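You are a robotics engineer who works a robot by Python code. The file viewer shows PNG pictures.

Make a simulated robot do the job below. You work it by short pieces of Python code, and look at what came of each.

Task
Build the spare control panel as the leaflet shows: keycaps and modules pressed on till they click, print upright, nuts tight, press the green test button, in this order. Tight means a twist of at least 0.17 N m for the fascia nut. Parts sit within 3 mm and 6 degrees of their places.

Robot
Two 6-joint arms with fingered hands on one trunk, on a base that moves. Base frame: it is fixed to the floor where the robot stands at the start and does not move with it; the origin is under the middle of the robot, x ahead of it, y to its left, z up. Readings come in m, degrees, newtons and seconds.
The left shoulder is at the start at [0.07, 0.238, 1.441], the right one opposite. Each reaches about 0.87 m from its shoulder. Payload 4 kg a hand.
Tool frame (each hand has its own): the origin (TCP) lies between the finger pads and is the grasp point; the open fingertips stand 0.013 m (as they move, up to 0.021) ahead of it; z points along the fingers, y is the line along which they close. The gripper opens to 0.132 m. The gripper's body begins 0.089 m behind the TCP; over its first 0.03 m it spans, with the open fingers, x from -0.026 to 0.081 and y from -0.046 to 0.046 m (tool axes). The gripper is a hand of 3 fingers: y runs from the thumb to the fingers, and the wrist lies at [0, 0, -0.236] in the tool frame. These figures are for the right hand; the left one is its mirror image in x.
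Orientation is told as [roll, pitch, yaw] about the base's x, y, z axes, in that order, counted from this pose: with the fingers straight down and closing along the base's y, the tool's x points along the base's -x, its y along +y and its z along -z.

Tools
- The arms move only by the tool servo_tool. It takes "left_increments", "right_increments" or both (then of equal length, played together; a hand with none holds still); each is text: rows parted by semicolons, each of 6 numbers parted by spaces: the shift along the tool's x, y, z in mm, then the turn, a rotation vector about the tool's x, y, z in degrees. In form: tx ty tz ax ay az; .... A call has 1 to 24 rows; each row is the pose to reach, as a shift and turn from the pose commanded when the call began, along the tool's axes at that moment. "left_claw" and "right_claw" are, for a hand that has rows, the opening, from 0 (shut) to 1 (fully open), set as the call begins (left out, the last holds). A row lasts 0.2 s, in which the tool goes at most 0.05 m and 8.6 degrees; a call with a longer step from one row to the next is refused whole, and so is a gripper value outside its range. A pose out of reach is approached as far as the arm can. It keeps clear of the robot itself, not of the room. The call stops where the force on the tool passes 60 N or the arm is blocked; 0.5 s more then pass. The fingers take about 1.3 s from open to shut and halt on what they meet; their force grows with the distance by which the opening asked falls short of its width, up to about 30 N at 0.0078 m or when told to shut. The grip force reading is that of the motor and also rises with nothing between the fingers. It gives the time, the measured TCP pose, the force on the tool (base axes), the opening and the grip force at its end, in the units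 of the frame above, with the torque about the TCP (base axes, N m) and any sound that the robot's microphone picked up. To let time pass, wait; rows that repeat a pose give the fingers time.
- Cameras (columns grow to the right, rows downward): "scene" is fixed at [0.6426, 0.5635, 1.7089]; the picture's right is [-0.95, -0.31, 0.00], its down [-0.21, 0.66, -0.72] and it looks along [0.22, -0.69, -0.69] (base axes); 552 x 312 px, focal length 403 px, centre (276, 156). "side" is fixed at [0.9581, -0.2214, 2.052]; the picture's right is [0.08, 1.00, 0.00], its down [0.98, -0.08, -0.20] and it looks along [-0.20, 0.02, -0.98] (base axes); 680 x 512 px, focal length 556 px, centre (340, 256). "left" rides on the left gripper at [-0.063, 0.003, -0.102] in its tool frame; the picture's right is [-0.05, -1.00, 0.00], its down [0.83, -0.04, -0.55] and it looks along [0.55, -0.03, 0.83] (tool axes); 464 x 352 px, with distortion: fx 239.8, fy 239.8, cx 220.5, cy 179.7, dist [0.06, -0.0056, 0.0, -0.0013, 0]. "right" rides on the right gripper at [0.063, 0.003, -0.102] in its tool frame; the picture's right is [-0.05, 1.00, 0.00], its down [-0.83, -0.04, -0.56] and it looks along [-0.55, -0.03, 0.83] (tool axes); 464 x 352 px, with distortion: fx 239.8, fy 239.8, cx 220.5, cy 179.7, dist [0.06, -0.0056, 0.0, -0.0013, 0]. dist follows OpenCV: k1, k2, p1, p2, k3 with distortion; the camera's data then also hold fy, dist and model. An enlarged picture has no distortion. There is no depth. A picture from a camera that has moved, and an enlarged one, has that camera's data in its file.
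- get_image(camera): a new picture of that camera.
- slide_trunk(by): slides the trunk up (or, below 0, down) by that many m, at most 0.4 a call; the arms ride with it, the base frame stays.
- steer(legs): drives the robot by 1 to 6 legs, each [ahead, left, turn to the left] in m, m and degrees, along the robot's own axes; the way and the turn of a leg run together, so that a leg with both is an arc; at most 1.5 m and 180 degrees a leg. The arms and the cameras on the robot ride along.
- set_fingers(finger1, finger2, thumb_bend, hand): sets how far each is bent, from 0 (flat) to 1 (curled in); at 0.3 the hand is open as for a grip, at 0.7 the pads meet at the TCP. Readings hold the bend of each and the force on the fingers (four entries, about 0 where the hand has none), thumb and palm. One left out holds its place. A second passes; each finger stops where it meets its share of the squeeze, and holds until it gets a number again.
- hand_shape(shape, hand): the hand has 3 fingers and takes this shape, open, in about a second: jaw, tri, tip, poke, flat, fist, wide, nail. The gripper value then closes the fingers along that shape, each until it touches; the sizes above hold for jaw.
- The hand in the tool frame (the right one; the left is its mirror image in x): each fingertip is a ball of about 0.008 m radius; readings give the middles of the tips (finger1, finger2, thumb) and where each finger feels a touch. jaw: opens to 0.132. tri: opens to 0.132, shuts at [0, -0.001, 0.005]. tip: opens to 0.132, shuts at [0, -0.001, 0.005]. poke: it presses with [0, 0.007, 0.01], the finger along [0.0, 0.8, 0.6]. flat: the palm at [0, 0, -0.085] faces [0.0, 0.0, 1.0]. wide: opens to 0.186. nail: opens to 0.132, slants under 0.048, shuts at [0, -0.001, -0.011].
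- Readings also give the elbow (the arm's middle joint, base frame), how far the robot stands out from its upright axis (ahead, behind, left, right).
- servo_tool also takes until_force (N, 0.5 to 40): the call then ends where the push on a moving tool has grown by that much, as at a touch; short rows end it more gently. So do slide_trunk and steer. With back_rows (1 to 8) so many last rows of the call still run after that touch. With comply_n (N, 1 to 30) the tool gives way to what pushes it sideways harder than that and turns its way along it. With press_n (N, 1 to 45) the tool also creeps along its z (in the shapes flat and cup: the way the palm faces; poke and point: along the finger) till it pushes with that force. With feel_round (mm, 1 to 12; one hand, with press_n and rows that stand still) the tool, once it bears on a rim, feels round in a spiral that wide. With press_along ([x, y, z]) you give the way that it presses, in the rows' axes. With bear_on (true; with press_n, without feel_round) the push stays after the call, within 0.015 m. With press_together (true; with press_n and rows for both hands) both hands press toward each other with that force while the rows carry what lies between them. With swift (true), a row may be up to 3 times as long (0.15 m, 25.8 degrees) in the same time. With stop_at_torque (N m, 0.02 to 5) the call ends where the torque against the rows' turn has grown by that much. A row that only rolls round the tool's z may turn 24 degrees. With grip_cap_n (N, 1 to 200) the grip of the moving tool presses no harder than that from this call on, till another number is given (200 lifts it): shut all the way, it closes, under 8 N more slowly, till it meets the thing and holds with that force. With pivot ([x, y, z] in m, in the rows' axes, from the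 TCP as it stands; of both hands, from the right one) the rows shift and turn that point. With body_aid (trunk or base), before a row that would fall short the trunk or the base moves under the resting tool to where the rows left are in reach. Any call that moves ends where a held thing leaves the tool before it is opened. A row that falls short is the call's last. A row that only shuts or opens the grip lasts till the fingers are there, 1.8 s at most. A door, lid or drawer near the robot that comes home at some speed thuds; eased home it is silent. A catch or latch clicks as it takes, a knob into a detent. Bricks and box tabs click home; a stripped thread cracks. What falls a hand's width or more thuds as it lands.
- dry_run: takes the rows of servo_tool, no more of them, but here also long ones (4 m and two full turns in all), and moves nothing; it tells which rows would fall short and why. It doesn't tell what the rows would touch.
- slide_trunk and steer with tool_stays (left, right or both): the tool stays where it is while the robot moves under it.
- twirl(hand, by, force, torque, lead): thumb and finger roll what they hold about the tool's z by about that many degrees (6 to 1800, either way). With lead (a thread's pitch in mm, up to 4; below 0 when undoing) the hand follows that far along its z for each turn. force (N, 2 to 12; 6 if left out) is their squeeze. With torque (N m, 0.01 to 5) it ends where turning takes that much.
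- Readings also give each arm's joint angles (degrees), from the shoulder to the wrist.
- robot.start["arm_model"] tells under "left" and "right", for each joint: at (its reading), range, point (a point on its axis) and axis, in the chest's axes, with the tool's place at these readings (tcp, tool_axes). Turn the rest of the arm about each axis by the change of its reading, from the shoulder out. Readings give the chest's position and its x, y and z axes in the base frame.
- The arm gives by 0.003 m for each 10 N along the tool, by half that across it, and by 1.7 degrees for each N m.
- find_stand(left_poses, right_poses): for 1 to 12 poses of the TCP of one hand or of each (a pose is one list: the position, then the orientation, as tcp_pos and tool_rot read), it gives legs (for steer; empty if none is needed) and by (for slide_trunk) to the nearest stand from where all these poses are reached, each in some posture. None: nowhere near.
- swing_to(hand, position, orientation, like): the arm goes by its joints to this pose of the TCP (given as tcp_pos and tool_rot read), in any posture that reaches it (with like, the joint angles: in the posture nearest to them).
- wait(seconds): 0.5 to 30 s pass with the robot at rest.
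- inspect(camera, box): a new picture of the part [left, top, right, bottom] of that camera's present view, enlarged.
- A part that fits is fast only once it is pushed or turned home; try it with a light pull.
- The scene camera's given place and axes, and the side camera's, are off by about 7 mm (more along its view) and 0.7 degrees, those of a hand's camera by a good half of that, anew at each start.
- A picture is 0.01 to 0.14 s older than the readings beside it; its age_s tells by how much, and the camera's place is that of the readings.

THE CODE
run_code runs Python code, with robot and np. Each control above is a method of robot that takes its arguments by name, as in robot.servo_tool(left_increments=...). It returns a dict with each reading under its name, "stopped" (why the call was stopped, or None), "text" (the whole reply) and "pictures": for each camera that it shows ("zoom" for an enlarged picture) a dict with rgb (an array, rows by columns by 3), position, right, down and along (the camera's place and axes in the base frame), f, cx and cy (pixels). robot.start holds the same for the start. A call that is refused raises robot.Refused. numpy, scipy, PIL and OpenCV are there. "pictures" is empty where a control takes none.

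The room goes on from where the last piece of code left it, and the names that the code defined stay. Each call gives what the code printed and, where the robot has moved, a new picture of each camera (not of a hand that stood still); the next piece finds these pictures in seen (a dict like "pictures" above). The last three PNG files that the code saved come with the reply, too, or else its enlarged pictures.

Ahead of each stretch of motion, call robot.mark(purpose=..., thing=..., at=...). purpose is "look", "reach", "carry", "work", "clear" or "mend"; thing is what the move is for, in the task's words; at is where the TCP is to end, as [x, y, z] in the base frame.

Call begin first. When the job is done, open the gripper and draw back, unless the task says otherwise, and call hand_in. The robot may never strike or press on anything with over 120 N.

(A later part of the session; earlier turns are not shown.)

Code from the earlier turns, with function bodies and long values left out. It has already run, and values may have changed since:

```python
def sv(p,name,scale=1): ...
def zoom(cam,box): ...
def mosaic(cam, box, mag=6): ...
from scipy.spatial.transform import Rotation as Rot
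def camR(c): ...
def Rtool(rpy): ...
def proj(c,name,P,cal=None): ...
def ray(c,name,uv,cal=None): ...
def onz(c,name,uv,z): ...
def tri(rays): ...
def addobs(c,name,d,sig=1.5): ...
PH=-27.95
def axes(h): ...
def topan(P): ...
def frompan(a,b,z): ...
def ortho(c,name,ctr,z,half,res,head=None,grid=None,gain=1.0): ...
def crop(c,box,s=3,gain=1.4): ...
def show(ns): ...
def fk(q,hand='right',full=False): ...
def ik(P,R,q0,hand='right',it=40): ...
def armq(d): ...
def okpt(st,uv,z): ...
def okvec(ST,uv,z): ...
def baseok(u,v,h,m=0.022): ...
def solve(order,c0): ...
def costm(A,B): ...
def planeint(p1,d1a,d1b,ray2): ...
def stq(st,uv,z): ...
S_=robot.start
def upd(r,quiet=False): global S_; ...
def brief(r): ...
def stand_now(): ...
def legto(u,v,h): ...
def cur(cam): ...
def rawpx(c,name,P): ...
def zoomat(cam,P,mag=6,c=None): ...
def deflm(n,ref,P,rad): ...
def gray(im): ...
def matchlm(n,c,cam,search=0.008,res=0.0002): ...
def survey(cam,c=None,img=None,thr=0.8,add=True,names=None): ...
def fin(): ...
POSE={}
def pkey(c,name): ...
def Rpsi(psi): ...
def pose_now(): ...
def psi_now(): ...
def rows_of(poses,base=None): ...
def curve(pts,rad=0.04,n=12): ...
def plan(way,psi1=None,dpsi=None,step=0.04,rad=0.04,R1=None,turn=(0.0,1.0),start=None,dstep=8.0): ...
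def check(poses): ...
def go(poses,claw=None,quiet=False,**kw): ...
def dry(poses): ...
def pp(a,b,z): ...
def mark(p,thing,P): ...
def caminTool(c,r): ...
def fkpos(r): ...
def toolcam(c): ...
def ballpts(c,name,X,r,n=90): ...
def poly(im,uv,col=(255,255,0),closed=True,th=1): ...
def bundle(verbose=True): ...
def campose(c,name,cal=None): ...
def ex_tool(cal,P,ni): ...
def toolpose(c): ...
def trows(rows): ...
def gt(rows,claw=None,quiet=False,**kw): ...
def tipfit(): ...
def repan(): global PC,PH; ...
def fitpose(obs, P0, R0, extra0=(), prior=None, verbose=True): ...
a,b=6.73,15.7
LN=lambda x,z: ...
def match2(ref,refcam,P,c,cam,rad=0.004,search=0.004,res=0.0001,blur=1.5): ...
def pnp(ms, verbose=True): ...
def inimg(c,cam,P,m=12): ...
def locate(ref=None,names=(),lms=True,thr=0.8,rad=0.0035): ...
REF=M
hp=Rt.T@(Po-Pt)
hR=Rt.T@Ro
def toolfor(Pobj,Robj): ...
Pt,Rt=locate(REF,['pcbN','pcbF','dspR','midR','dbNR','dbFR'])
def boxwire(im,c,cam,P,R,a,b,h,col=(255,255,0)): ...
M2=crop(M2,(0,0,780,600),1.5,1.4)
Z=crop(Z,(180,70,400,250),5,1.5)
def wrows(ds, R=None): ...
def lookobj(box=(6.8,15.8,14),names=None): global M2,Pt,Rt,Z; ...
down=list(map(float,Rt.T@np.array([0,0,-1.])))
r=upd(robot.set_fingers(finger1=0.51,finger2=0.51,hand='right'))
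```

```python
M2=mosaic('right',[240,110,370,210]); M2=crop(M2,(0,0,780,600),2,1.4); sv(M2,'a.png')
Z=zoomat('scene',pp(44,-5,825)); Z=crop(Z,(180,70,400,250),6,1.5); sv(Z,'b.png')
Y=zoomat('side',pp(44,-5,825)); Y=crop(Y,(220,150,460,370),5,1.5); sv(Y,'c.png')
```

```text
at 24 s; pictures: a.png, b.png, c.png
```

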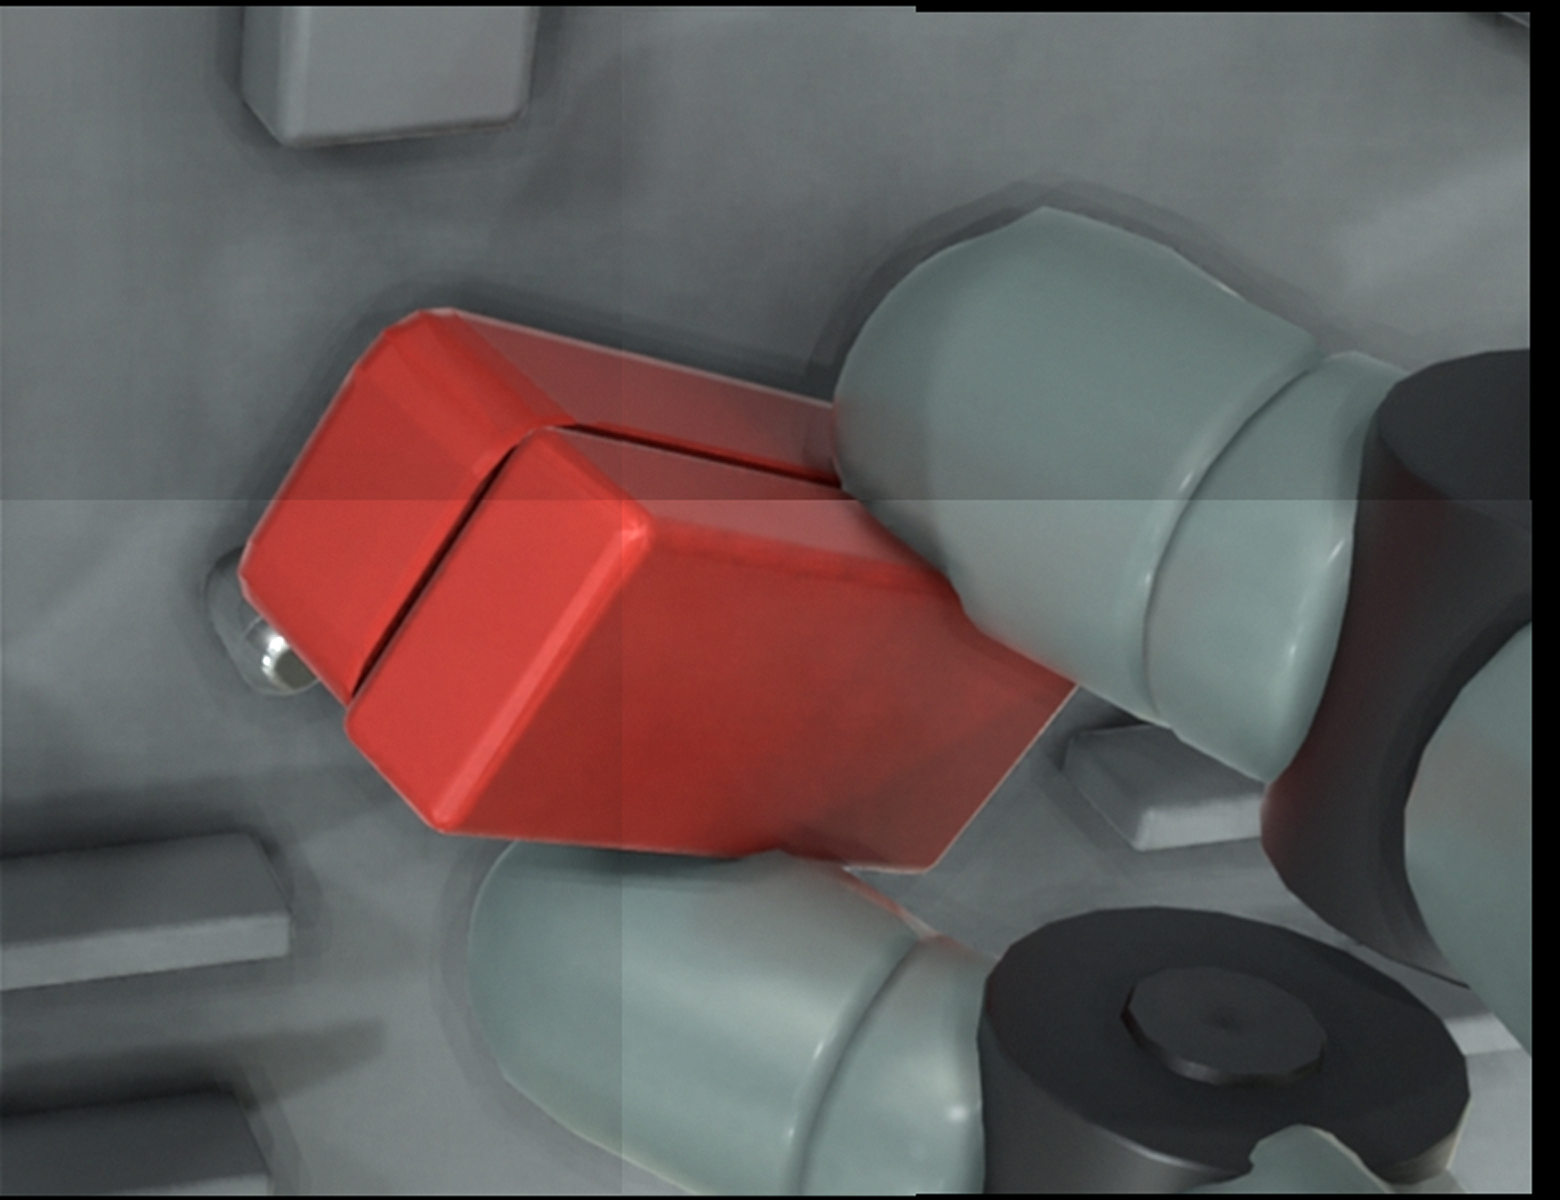

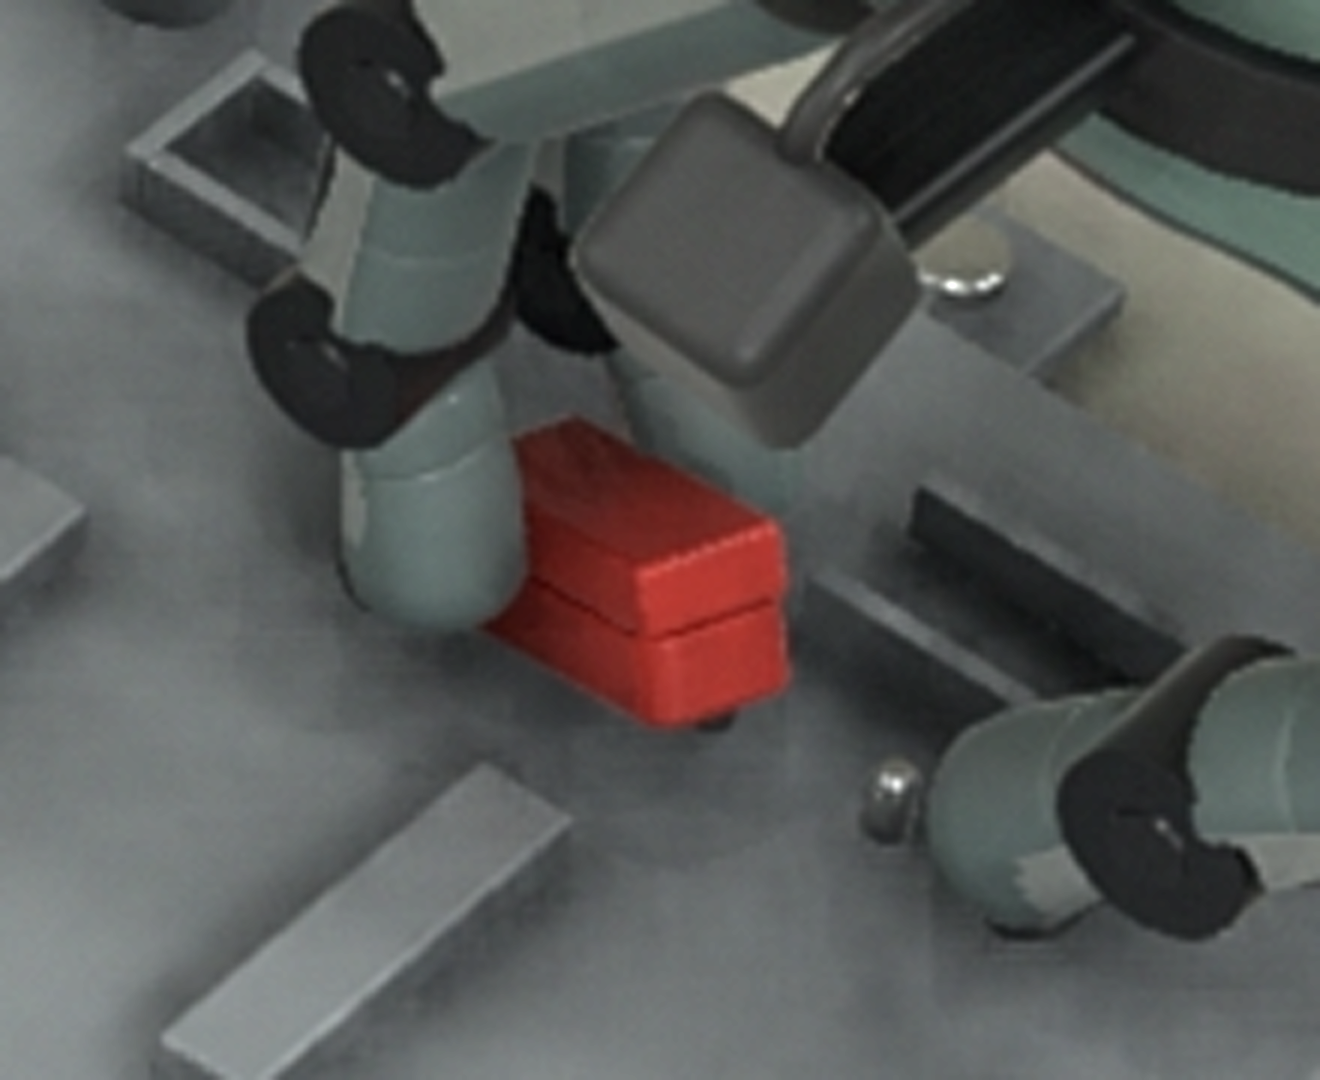

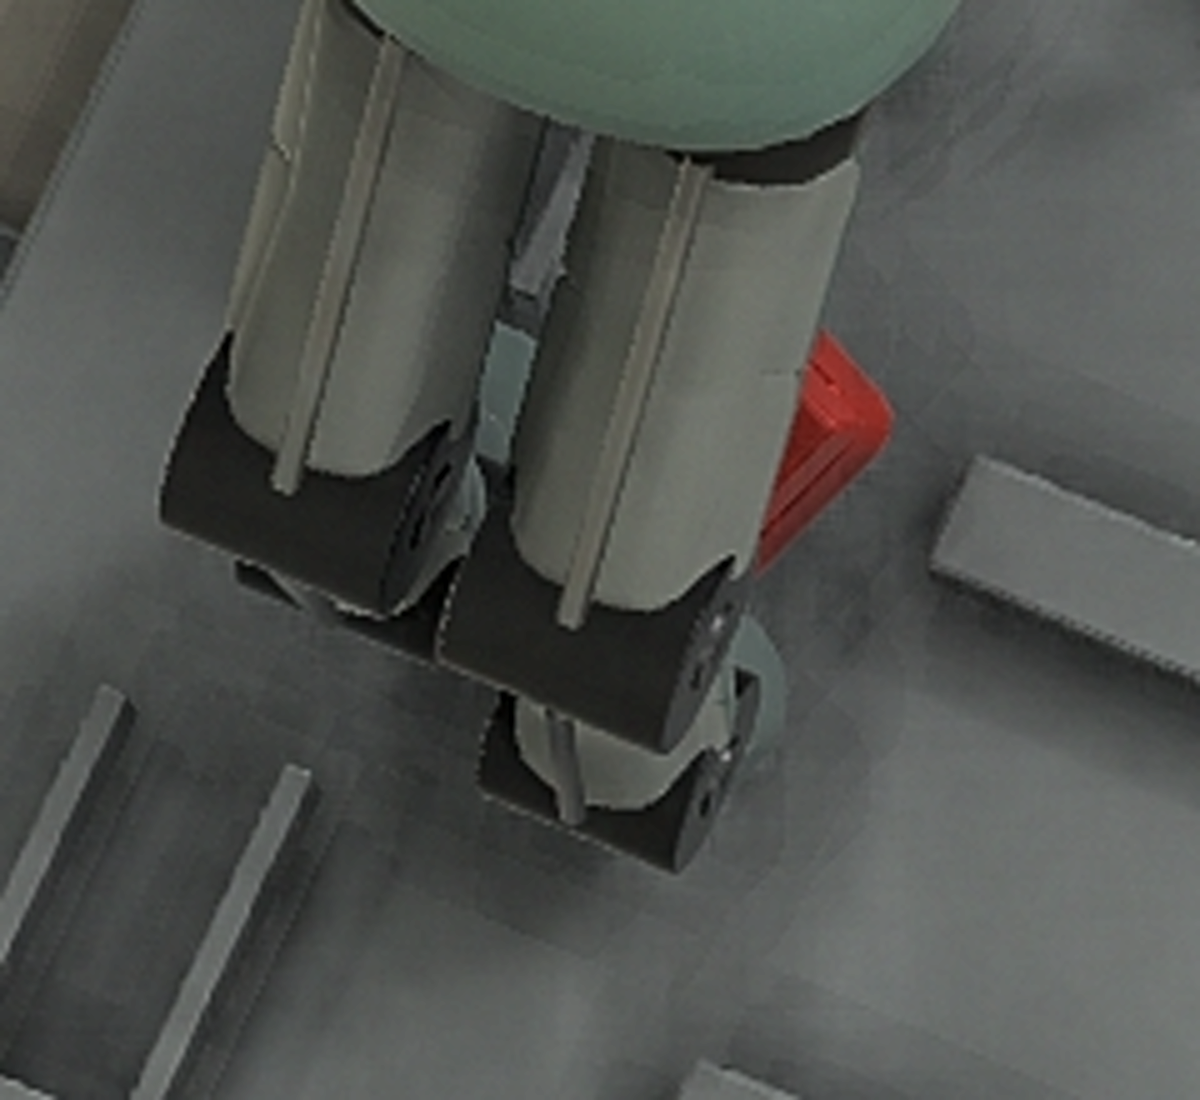

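```python
ob=[(M2,'right',(643,528),.2,[a,-b,0]),(M2,'right',(440,827),.2,[-a,-b,0]),(M2,'right',(931,867),.2,[-a,b,0]),(M2,'right',(1075,688),.15,[[-5,b,0],[5,b,0]]),(M2,'right',(900,575),.2,LN(a,0))]
ob+=[(M2,'right',uv,.15,LN(6.8,13.9)) for uv in [(460,311),(830,402)]]+[(M2,'right',uv,.15,LN(7,5.85)) for uv in [(590,434),(835,488)]]
ob+=[(Z,'scene',(640,573),.35,[a,-b,0]),(Z,'scene',(778,521),.35,[-a,-b,0]),(Z,'scene',(575,418),.35,[-a,b,0])]
Po,Ro,x=fitpose(ob,Pt+Rt@np.array([0,.038,0]),Rt,prior=[30,30,30,60,60,60])
print(topan(Po)*1000,Rot.from_matrix(Rpsi(-90).T@Ro).as_rotvec(degrees=True))
for c_ in [(7,16,14),(-7,16,14),(7,-16,14),(-7,-16,14)]: print(c_,topan(Po+Ro@np.array(c_)/1000)*1000)
for t in S_['right_fingertips']: print('tip',topan(Pt+Rt@np.array(t))*1000,'in obj',Ro.T@(Pt+Rt@np.array(t)-Po)*1000)
```

```text
fit [  7.33  -3.56 -10.2   29.2    6.03  26.63] +- [0.42 0.27 0.69 0.47 0.61 0.33] res [ 1.9  0.6  8.1 -2.5  3.7 -0.2 -1.3 -0.4  0.9 -2.1  0.  -2.2 -9.4 -0.7 -6.6  3.1 -3.3 -6.2]
[ 36.9371  -9.1176 837.8738] [21.1025  6.8314 25.6991]
(7, 16, 14) [ 34.3958   2.8778 819.1481]
(-7, 16, 14) [ 46.9316  -3.3392 818.6978]
(7, -16, 14) [ 21.5502 -23.8887 831.0873]
(-7, -16, 14) [ 34.086  -30.1057 830.637 ]
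tip [ 32.6507   7.2054 824.6621] in obj [10.6617 16.862   7.8334]
tip [ 56.6297  -5.1065 826.4182] in obj [-16.2203  15.5342   5.5412]
tip [ 44.792  -50.3849 821.4429] in obj [-25.8874 -25.2346  26.9762]
at 24 s; pictures: none, as the robot has not moved
```

```python
print(pkey(M2,'right') in POSE, POSE.get(pkey(M2,'right')))
for n,u1,u2 in [('a,-b',(643,528),(640,573)),('-a,-b',(440,827),(778,521)),('-a,b',(931,867),(575,418))]:
    r1,r2=ray(M2,'right',u1),ray(Z,'scene',u2); X=tri([r1,r2]); print(n,topan(X)*1000,np.linalg.norm(np.cross(X-r1[0],r1[1]))*1000)
Po,Ro,x=fitpose(ob[:9],Po,Ro,prior=[30,30,30,60,60,60]); print(topan(Po)*1000,Rot.from_matrix(Rpsi(-90).T@Ro).as_rotvec(degrees=True))
im=Z['rgb'].copy(); boxwire(im,Z,'scene',Po,Ro,6.8,15.8,14); sv(im,'b.png')
im=M2['rgb'].copy(); boxwire(im,M2,'right',Po,Ro,6.8,15.8,14); sv(im,'a.png')
```

```text
True [-0.0008 -0.0012  0.0005  0.0008  0.0002 -0.0004]
a,-b [ 18.5355 -25.1623 853.2391] 1.5077006737673322
-a,-b [ 22.373  -33.6634 861.887 ] 1.8303593580468223
-a,b [ 39.7269  -5.8232 841.6966] 1.0007207571252272
fit [-2.27  8.3   4.26 -2.74  1.55 -0.22] +- [0.33 1.01 0.57 0.53 0.7  0.36] res [-0.5 -0.6  0.5  0.7  0.2  0.5  0.5 -0.   1.   0.2 -0.3 -0.9]
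[ 41.4815  -4.5517 830.7522] [18.0528  7.75   25.8897]
at 24 s; pictures: b.png, a.png
```

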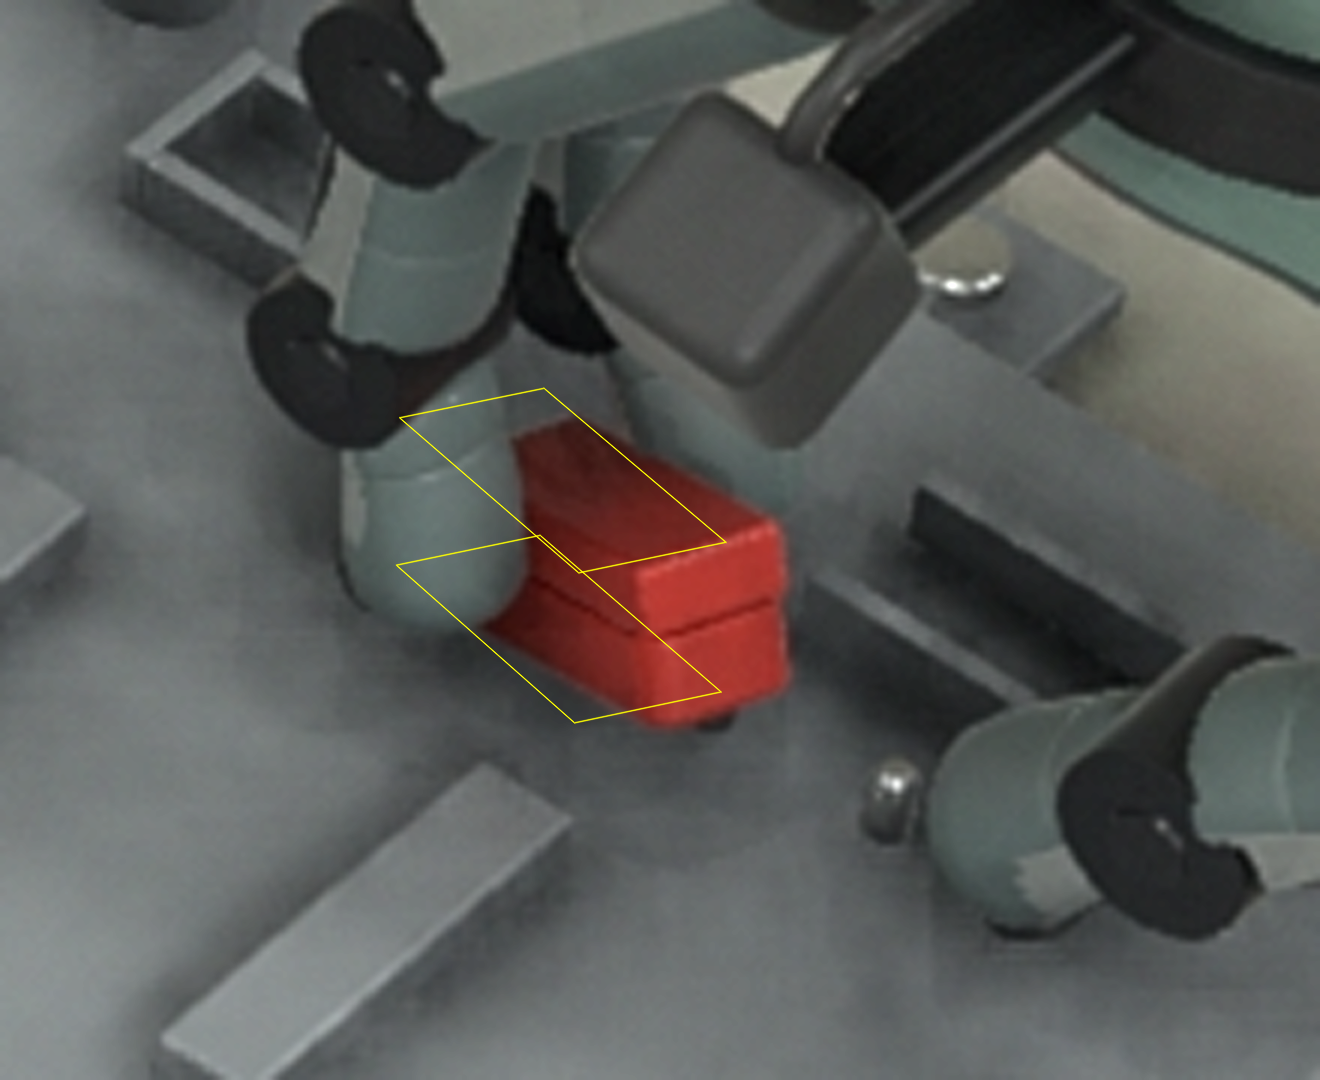

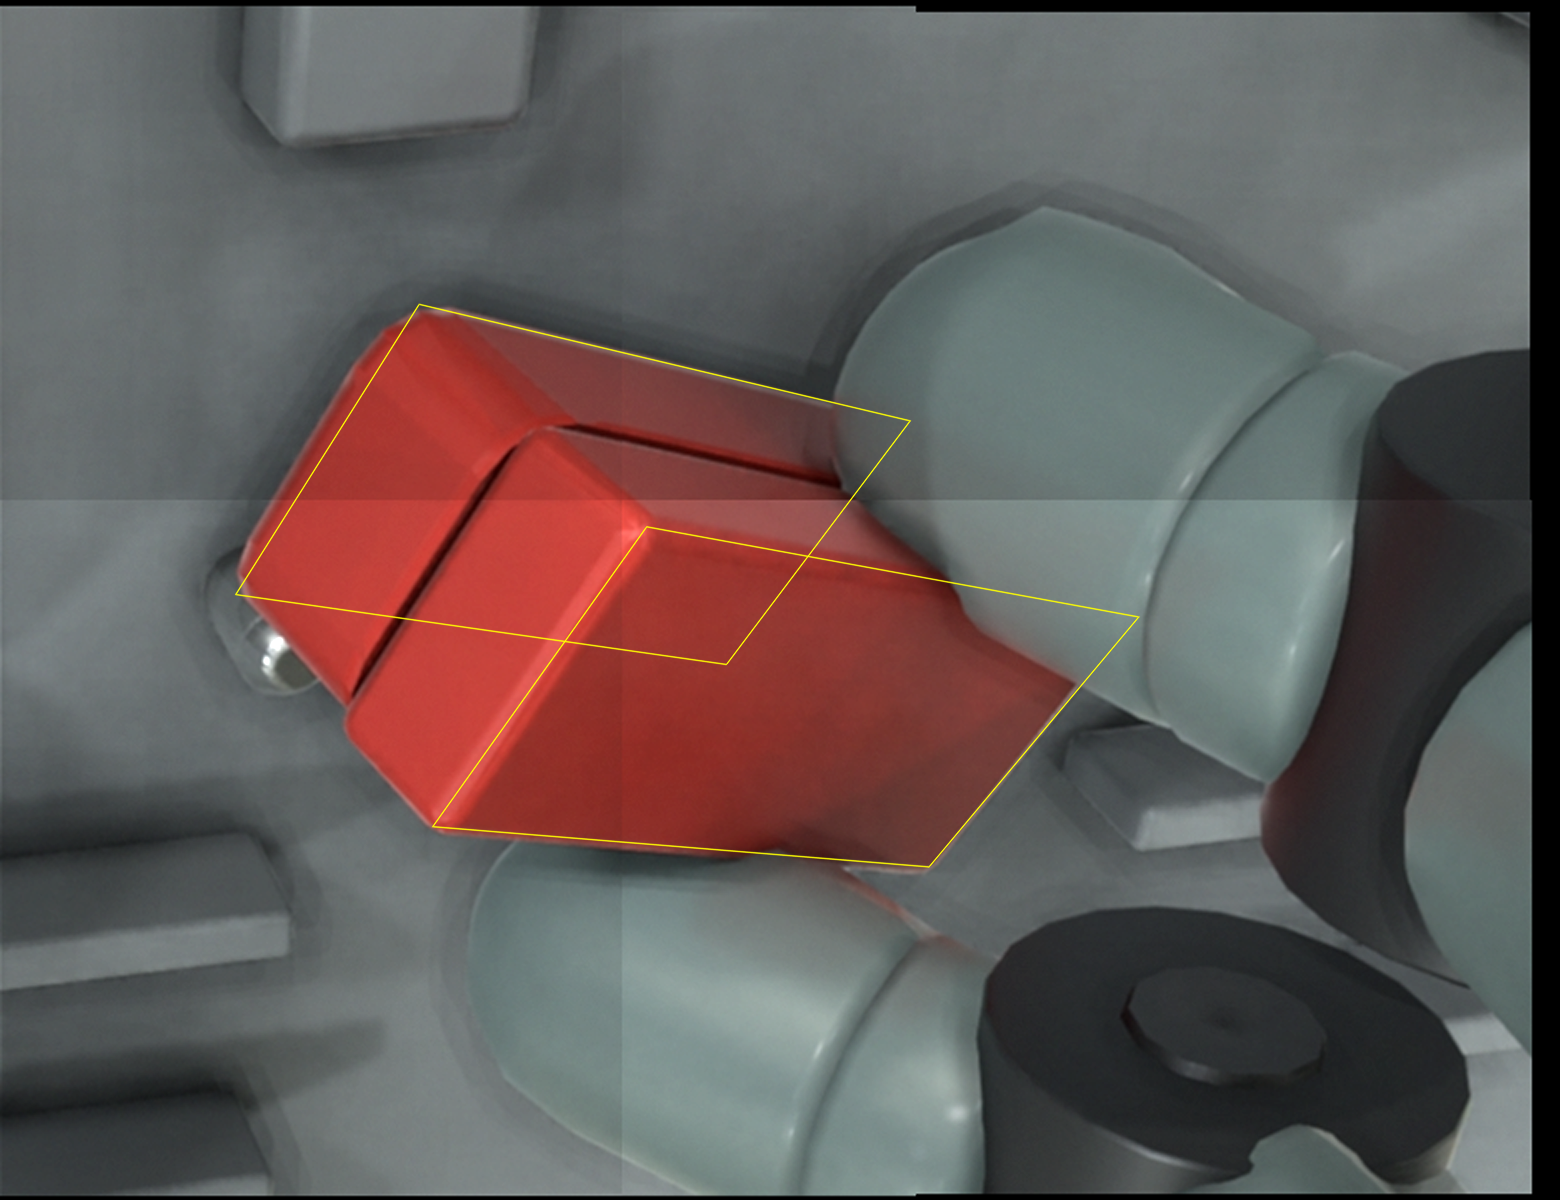

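```python
print(robot.get_image(camera='scene')['text'])
r=upd(robot.wait(seconds=0.5)); print(r['right_fingertips'],r['right_finger forces'],r['right_bend'])
Pt,Rt=locate(REF,['pcbN','pcbF','dspR','midR','dbFR'])
M2=mosaic('right',[240,110,370,210]); M2=crop(M2,(0,0,780,600),2,1.4); im=M2['rgb'].copy(); boxwire(im,M2,'right',Po,Ro,6.8,15.8,14); sv(im,'a.png')
Z=zoomat('scene',pp(44,-5,825)); Z=crop(Z,(180,70,400,250),6,1.5); im=Z['rgb'].copy(); boxwire(im,Z,'scene',Po,Ro,6.8,15.8,14); sv(im,'b.png')
```

```text
taken
t 24.1 stop None | pan [ 48.1 -40.  822.6] rpy [7.9, -1.0] psi -89.6 F [-2.2, 1.6, 4.7] T [0.06, 0.06, 0.02] w 0.0523 gf 18.6 q [-40.5, 6.0, 0.0, 113.6, -2.3, -68.6, 51.9] H 1.4402
   extra {'left_mean force': [-0.17, -0.2, 0.34], 'right_mean force': [-1.29, 0.8, 5.75], 'right_touch': [[0.0071, 0.057, 0.0033], [-0.0073, 0.0535, 0.003], [0.0045, -0.0077, 0.0094]]}
[[0.012, 0.0583, 0.0035], [-0.012, 0.047, 0.002], [0.0, -0.0081, 0.0002]] [16.3, 16.4, 0.1, 0.1, 5.3, 0.1] [0.4, 0.46, 0.67]
pnp [-0.84 -0.13 -0.06] [-0.02  0.02 -0.04] pcbN(0.0,0.0) pcbF(-0.1,-0.1) dspR(0.1,0.0) midR(-0.1,-0.0) dbFR(-0.1,0.0) Lesp(0.0,0.0)
tool [ 45.05 -40.59 822.44] psi -89.39 reading [ 48.1 -40.  822.6]
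at 24 s; pictures: scene, right, side, z.png, a.png, b.png
```

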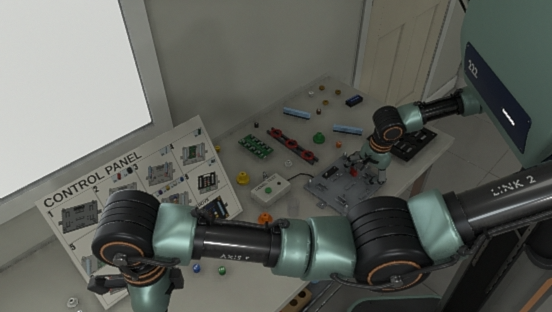

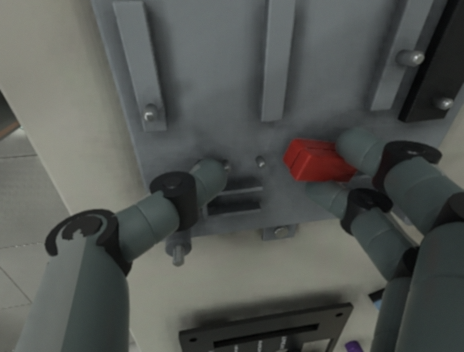

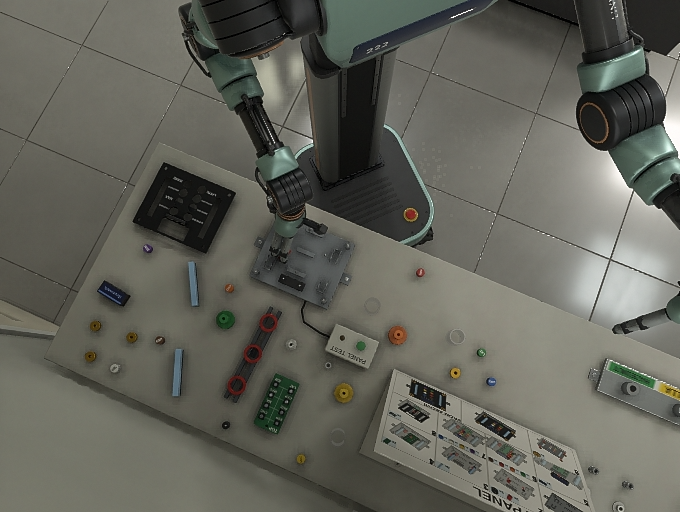

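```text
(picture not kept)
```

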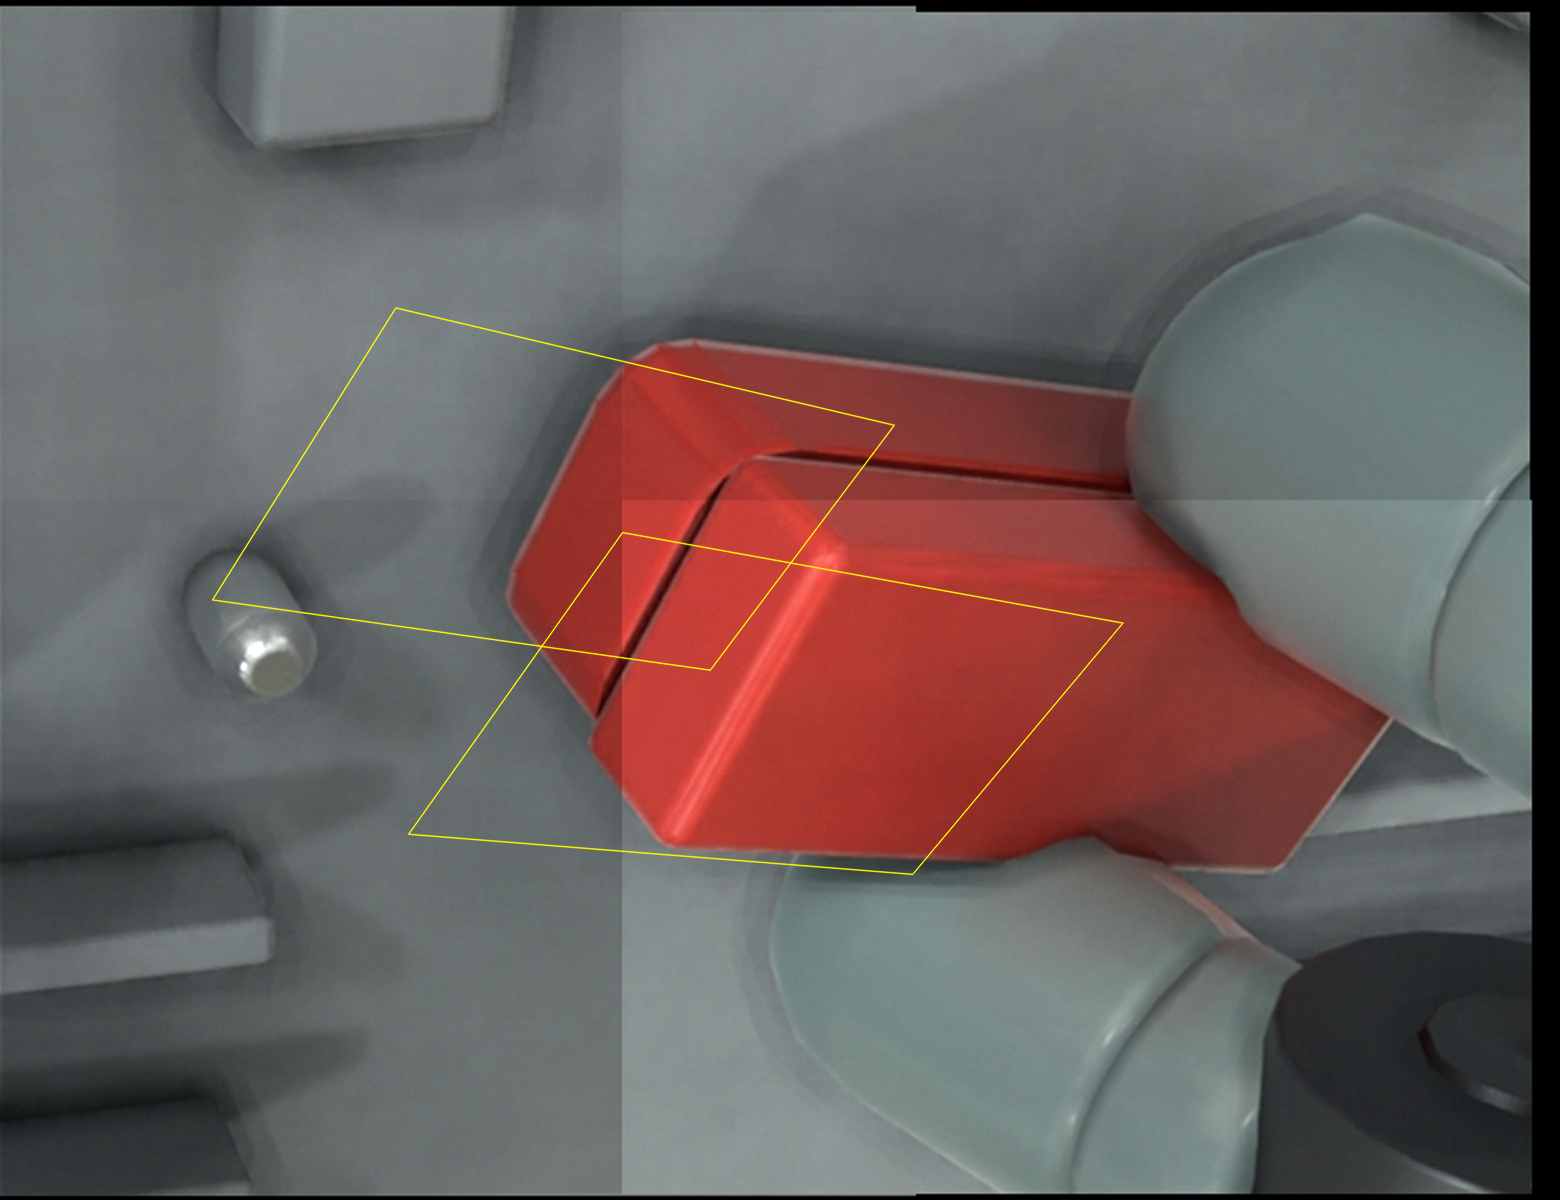

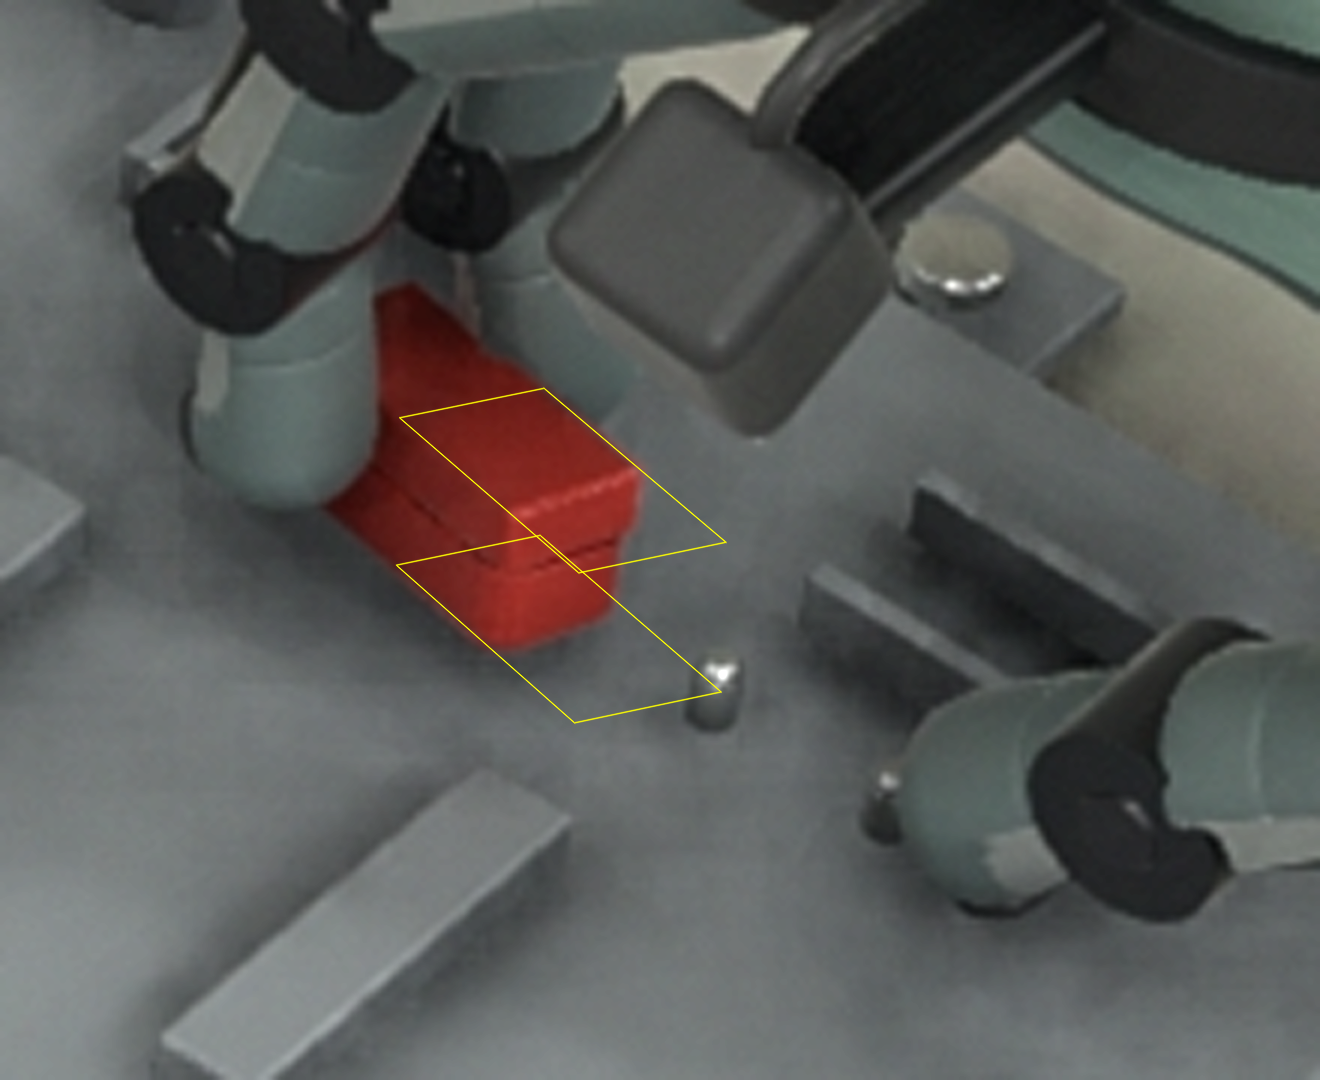

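```python
ps=plan([pp(48,-40,862),pp(160,-40,862),pp(160,-40,838)],R1=Rpsi(-90),psi1=-90,rad=0.025,step=0.03,turn=(0.2,0.9)); check(ps)
mark('mend','red module',ps[-1][0]); r=go(ps,claw=0.55); print(r['right_fingertips'],r['right_finger forces'],r['right_bend'])
Pt,Rt=locate(REF,['pcbN','pcbF','dspR','midR','dbFR'])
M2=mosaic('right',[240,110,370,210]); M2=crop(M2,(0,0,780,600),2,1.4); sv(M2,'a.png')
Z=zoomat('scene',pp(160,0,830)); Z=crop(Z,(180,70,400,250),6,1.5); sv(Z,'b.png')
```

```text
rows 7 ik err 0.0000 qmin [-57.   7.   0. 115.  -2. -74.  52.] qmax [-41.  39.   0. 122.  25. -57.  68.] qend [-55.  37.   0. 115.  24. -57.  65.]
t 26.0 stop None | pan [158.4 -38.  838.7] rpy [0.1, 0.3] psi -89.9 F [-0.4, 0.0, -0.3] T [0.03, -0.04, -0.03] w 0.0998 gf 0.0 q [-55.5, 36.4, 0.0, 115.7, 23.4, -56.7, 65.5] H 1.4401
   extra {'right_touch': [[0.0066, 0.0642, 0.0056], [-0.0067, 0.0616, 0.0067], None], "right joints allow a turn about the tool's z of": [100.0, -230.0]}
[[0.0121, 0.0649, 0.0057], [-0.0115, 0.0533, 0.0055], [0.0004, -0.0445, 0.0038]] [14.6, 14.5, 0.0, 0.0, 0.1, 0.1] [0.35, 0.42, 0.44]
pnp [-0.82 -0.49  0.84] [ 0.1  -0.03  0.01] Llatte(-0.0,0.1) Lrinse(-0.0,-0.1) Lmilk(-1.5,-1.9) Lesp(-1.5,-1.3) Lchoc(-1.7,-2.2)
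tool [155.37 -39.39 837.36] psi -89.89 reading [158.4 -38.  838.7]
at 28 s; pictures: scene, right, side, z.png, a.png, b.png
```

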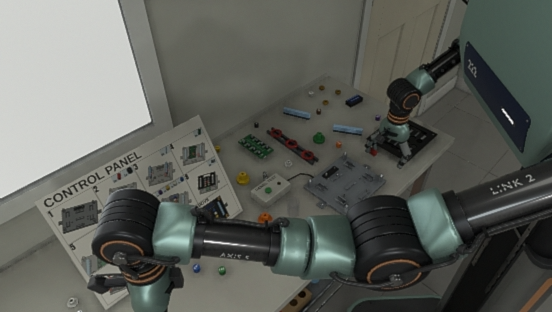

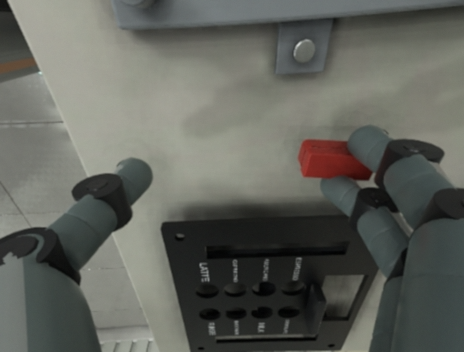

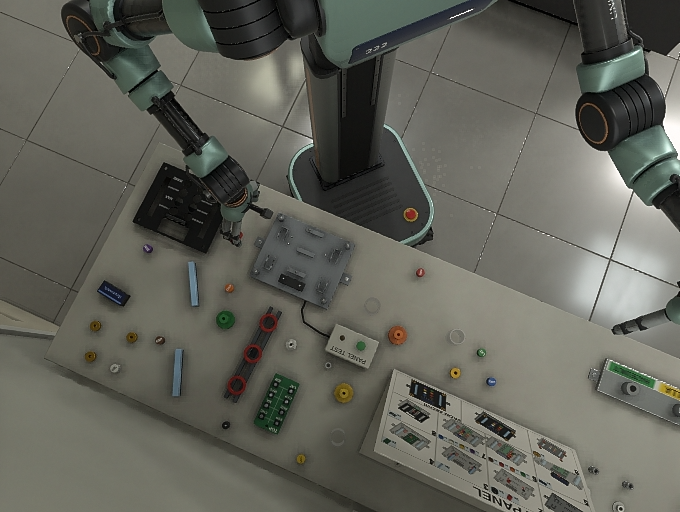

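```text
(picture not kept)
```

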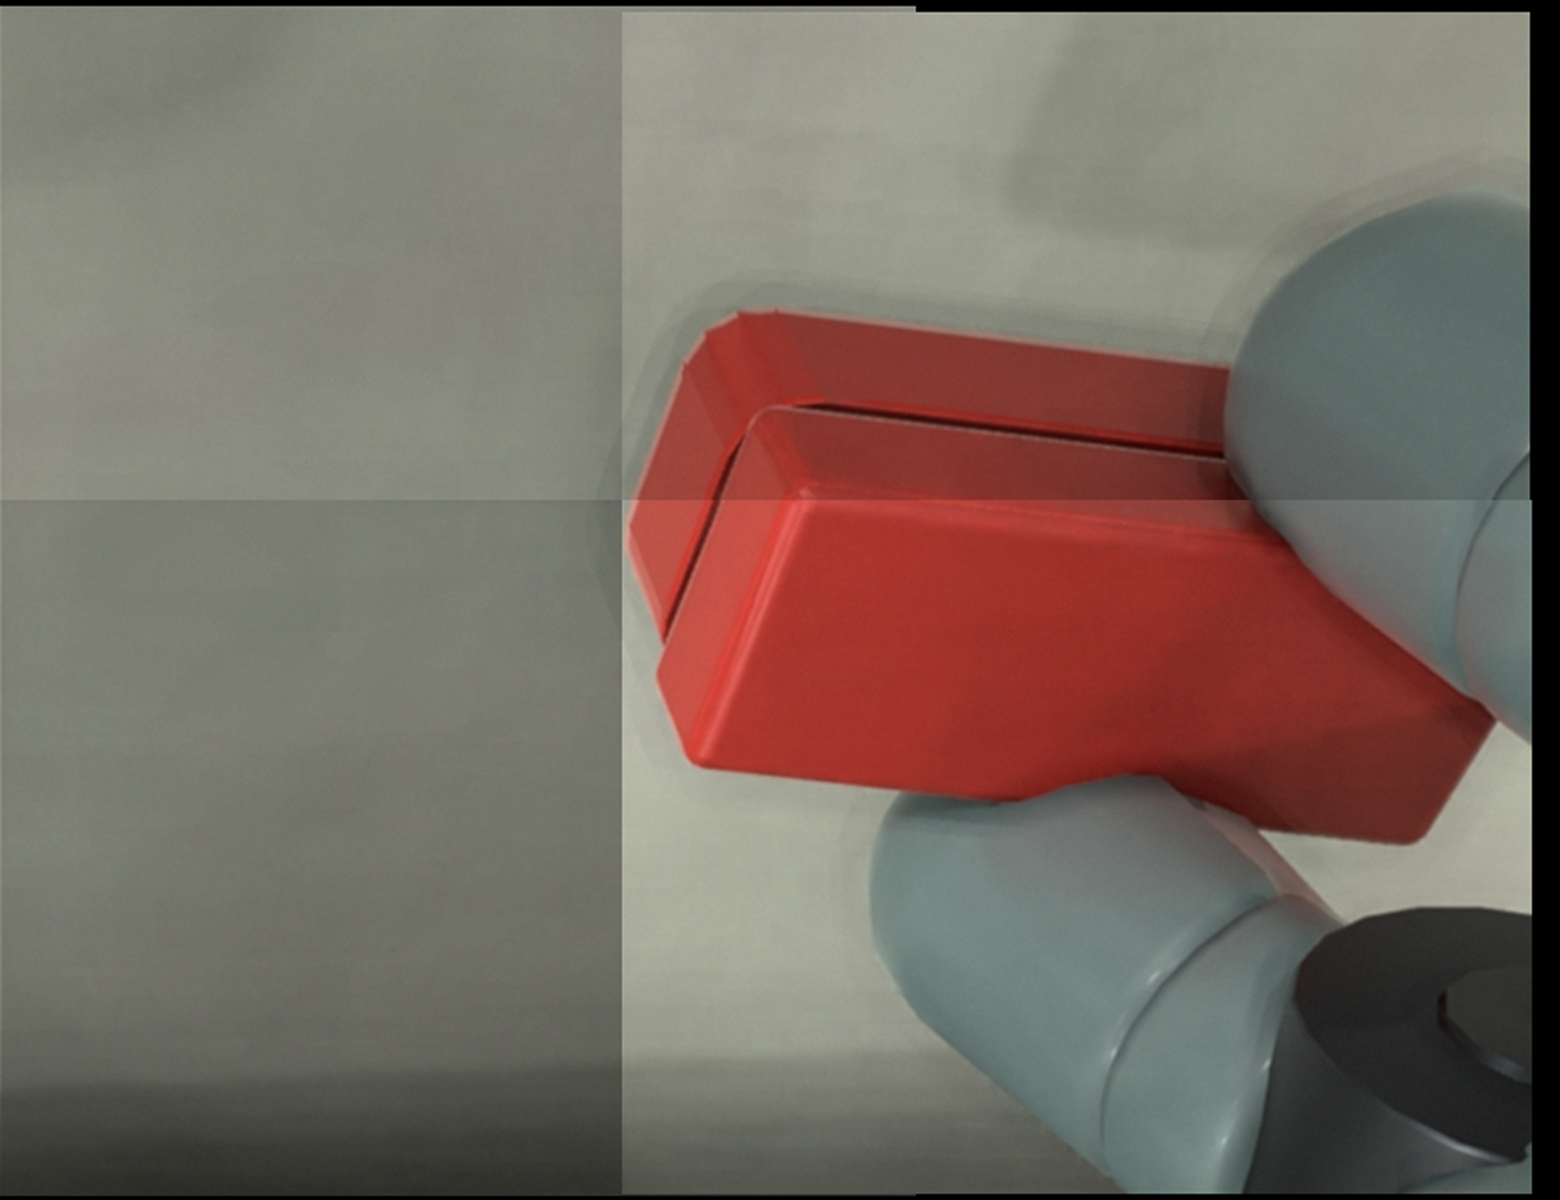

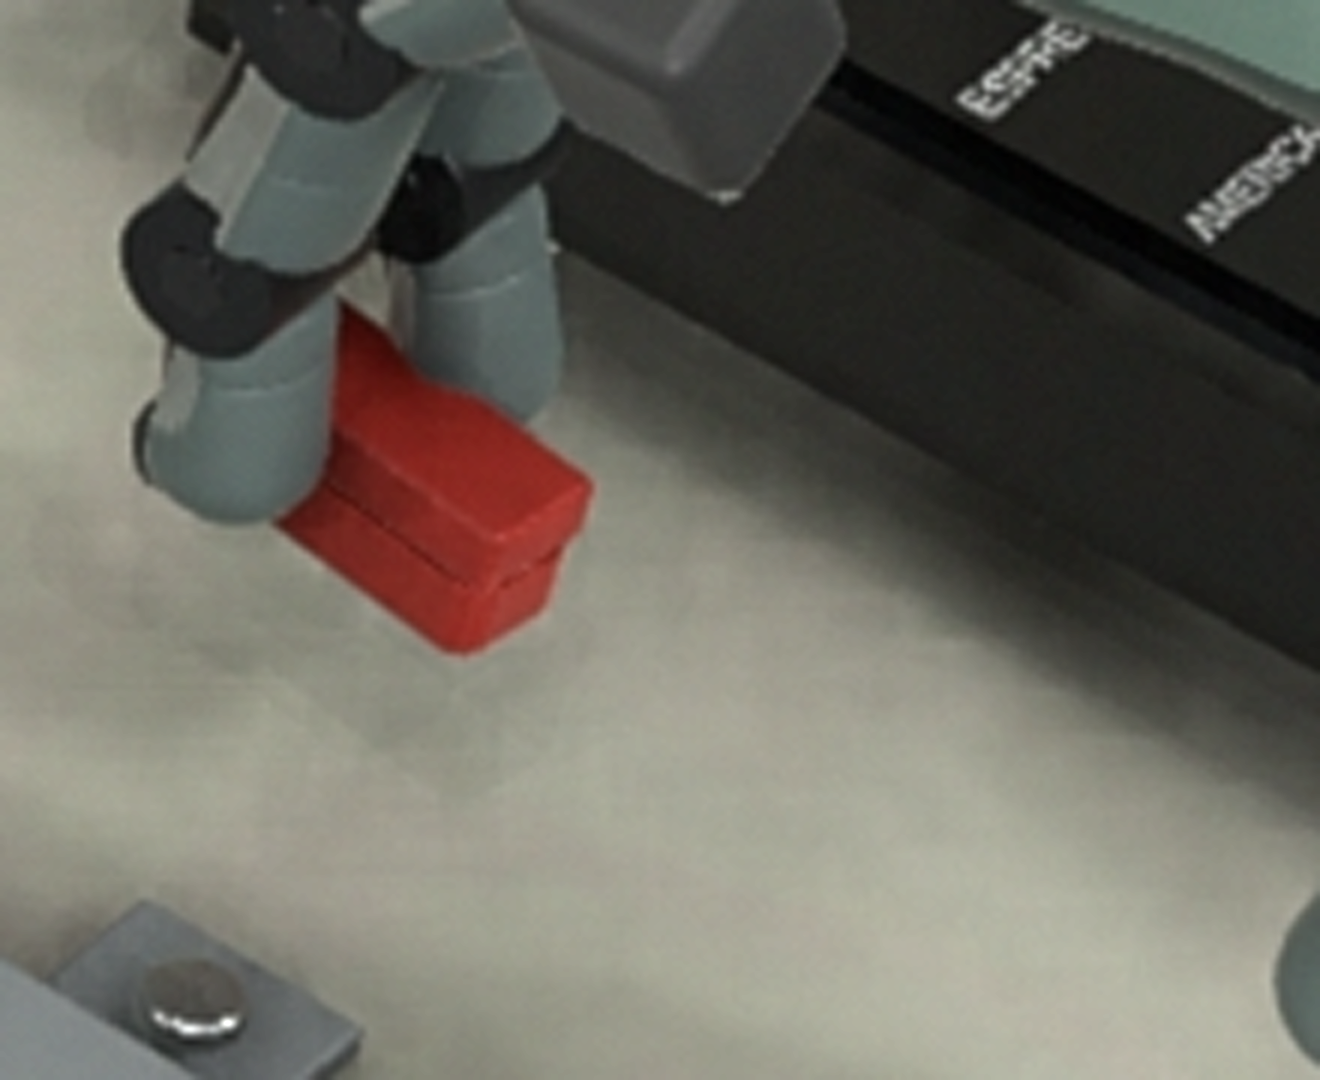

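```python
Pt,Rt=locate(REF,[])
ob=[(M2,'right',(803,495),.2,[a,-b,0]),(M2,'right',(699,764),.2,[-a,-b,0]),(M2,'right',(1420,843),.2,[-a,b,0]),(M2,'right',(1494,720),.15,[[-5,b,0],[5,b,0]]),(M2,'right',(1250,538),.2,LN(a,0))]
ob+=[(M2,'right',uv,.15,LN(6.8,13.9)) for uv in [(780,311),(1228,367)]]+[(M2,'right',uv,.15,LN(7,5.85)) for uv in [(830,411),(1222,460)]]
Po,Ro,x=fitpose(ob,Pt+Rt@np.array([0,.05,0]),Rt,prior=[30,30,30,60,60,60])
print(topan(Po)*1000,Rot.from_matrix(Rpsi(-90).T@Ro).as_rotvec(degrees=True))
for c_ in [(7,16,14),(-7,16,14),(7,-16,14),(-7,-16,14)]: print(c_,topan(Po+Ro@np.array(c_)/1000)*1000)
im=Z['rgb'].copy(); boxwire(im,Z,'scene',Po,Ro,6.8,15.8,14); sv(im,'b.png')
M3=mosaic('right',[240,110,370,210]); M3=crop(M3,(0,0,780,600),1.3,1.4); im=M3['rgb'].copy(); boxwire(im,M3,'right',Po,Ro,6.8,15.8,14); sv(im,'a.png')
```

```text
pnp [-0.76 -0.4   1.19] [ 0.09 -0.04 -0.01] Llatte(-0.0,0.1) Lrinse(0.0,-0.0) Lmilk(-0.0,-0.1) Lesp(-0.0,0.0) Lchoc(-1.7,-2.1)
tool [155.88 -39.39 837.03] psi -89.87 reading [158.4 -38.  838.7]
fit [ 1.02  3.86  1.53 -1.44  6.42  9.56] +- [0.53 0.46 0.92 0.99 0.78 0.52] res [-1.   0.   0.7  0.8 -0.2  0.6  0.5  0.9  0.8 -0.1  0.2 -0.7]
[154.7367  14.4767 835.749 ] [-1.6768  6.6661  9.4277]
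(7, 16, 14) [148.936   31.9264 822.9874]
(-7, 16, 14) [162.6527  29.6625 821.3362]
(7, -16, 14) [143.6526   0.3718 822.3626]
(-7, -16, 14) [157.3693  -1.8922 820.7114]
at 31 s; pictures: z.png, b.png, a.png
```

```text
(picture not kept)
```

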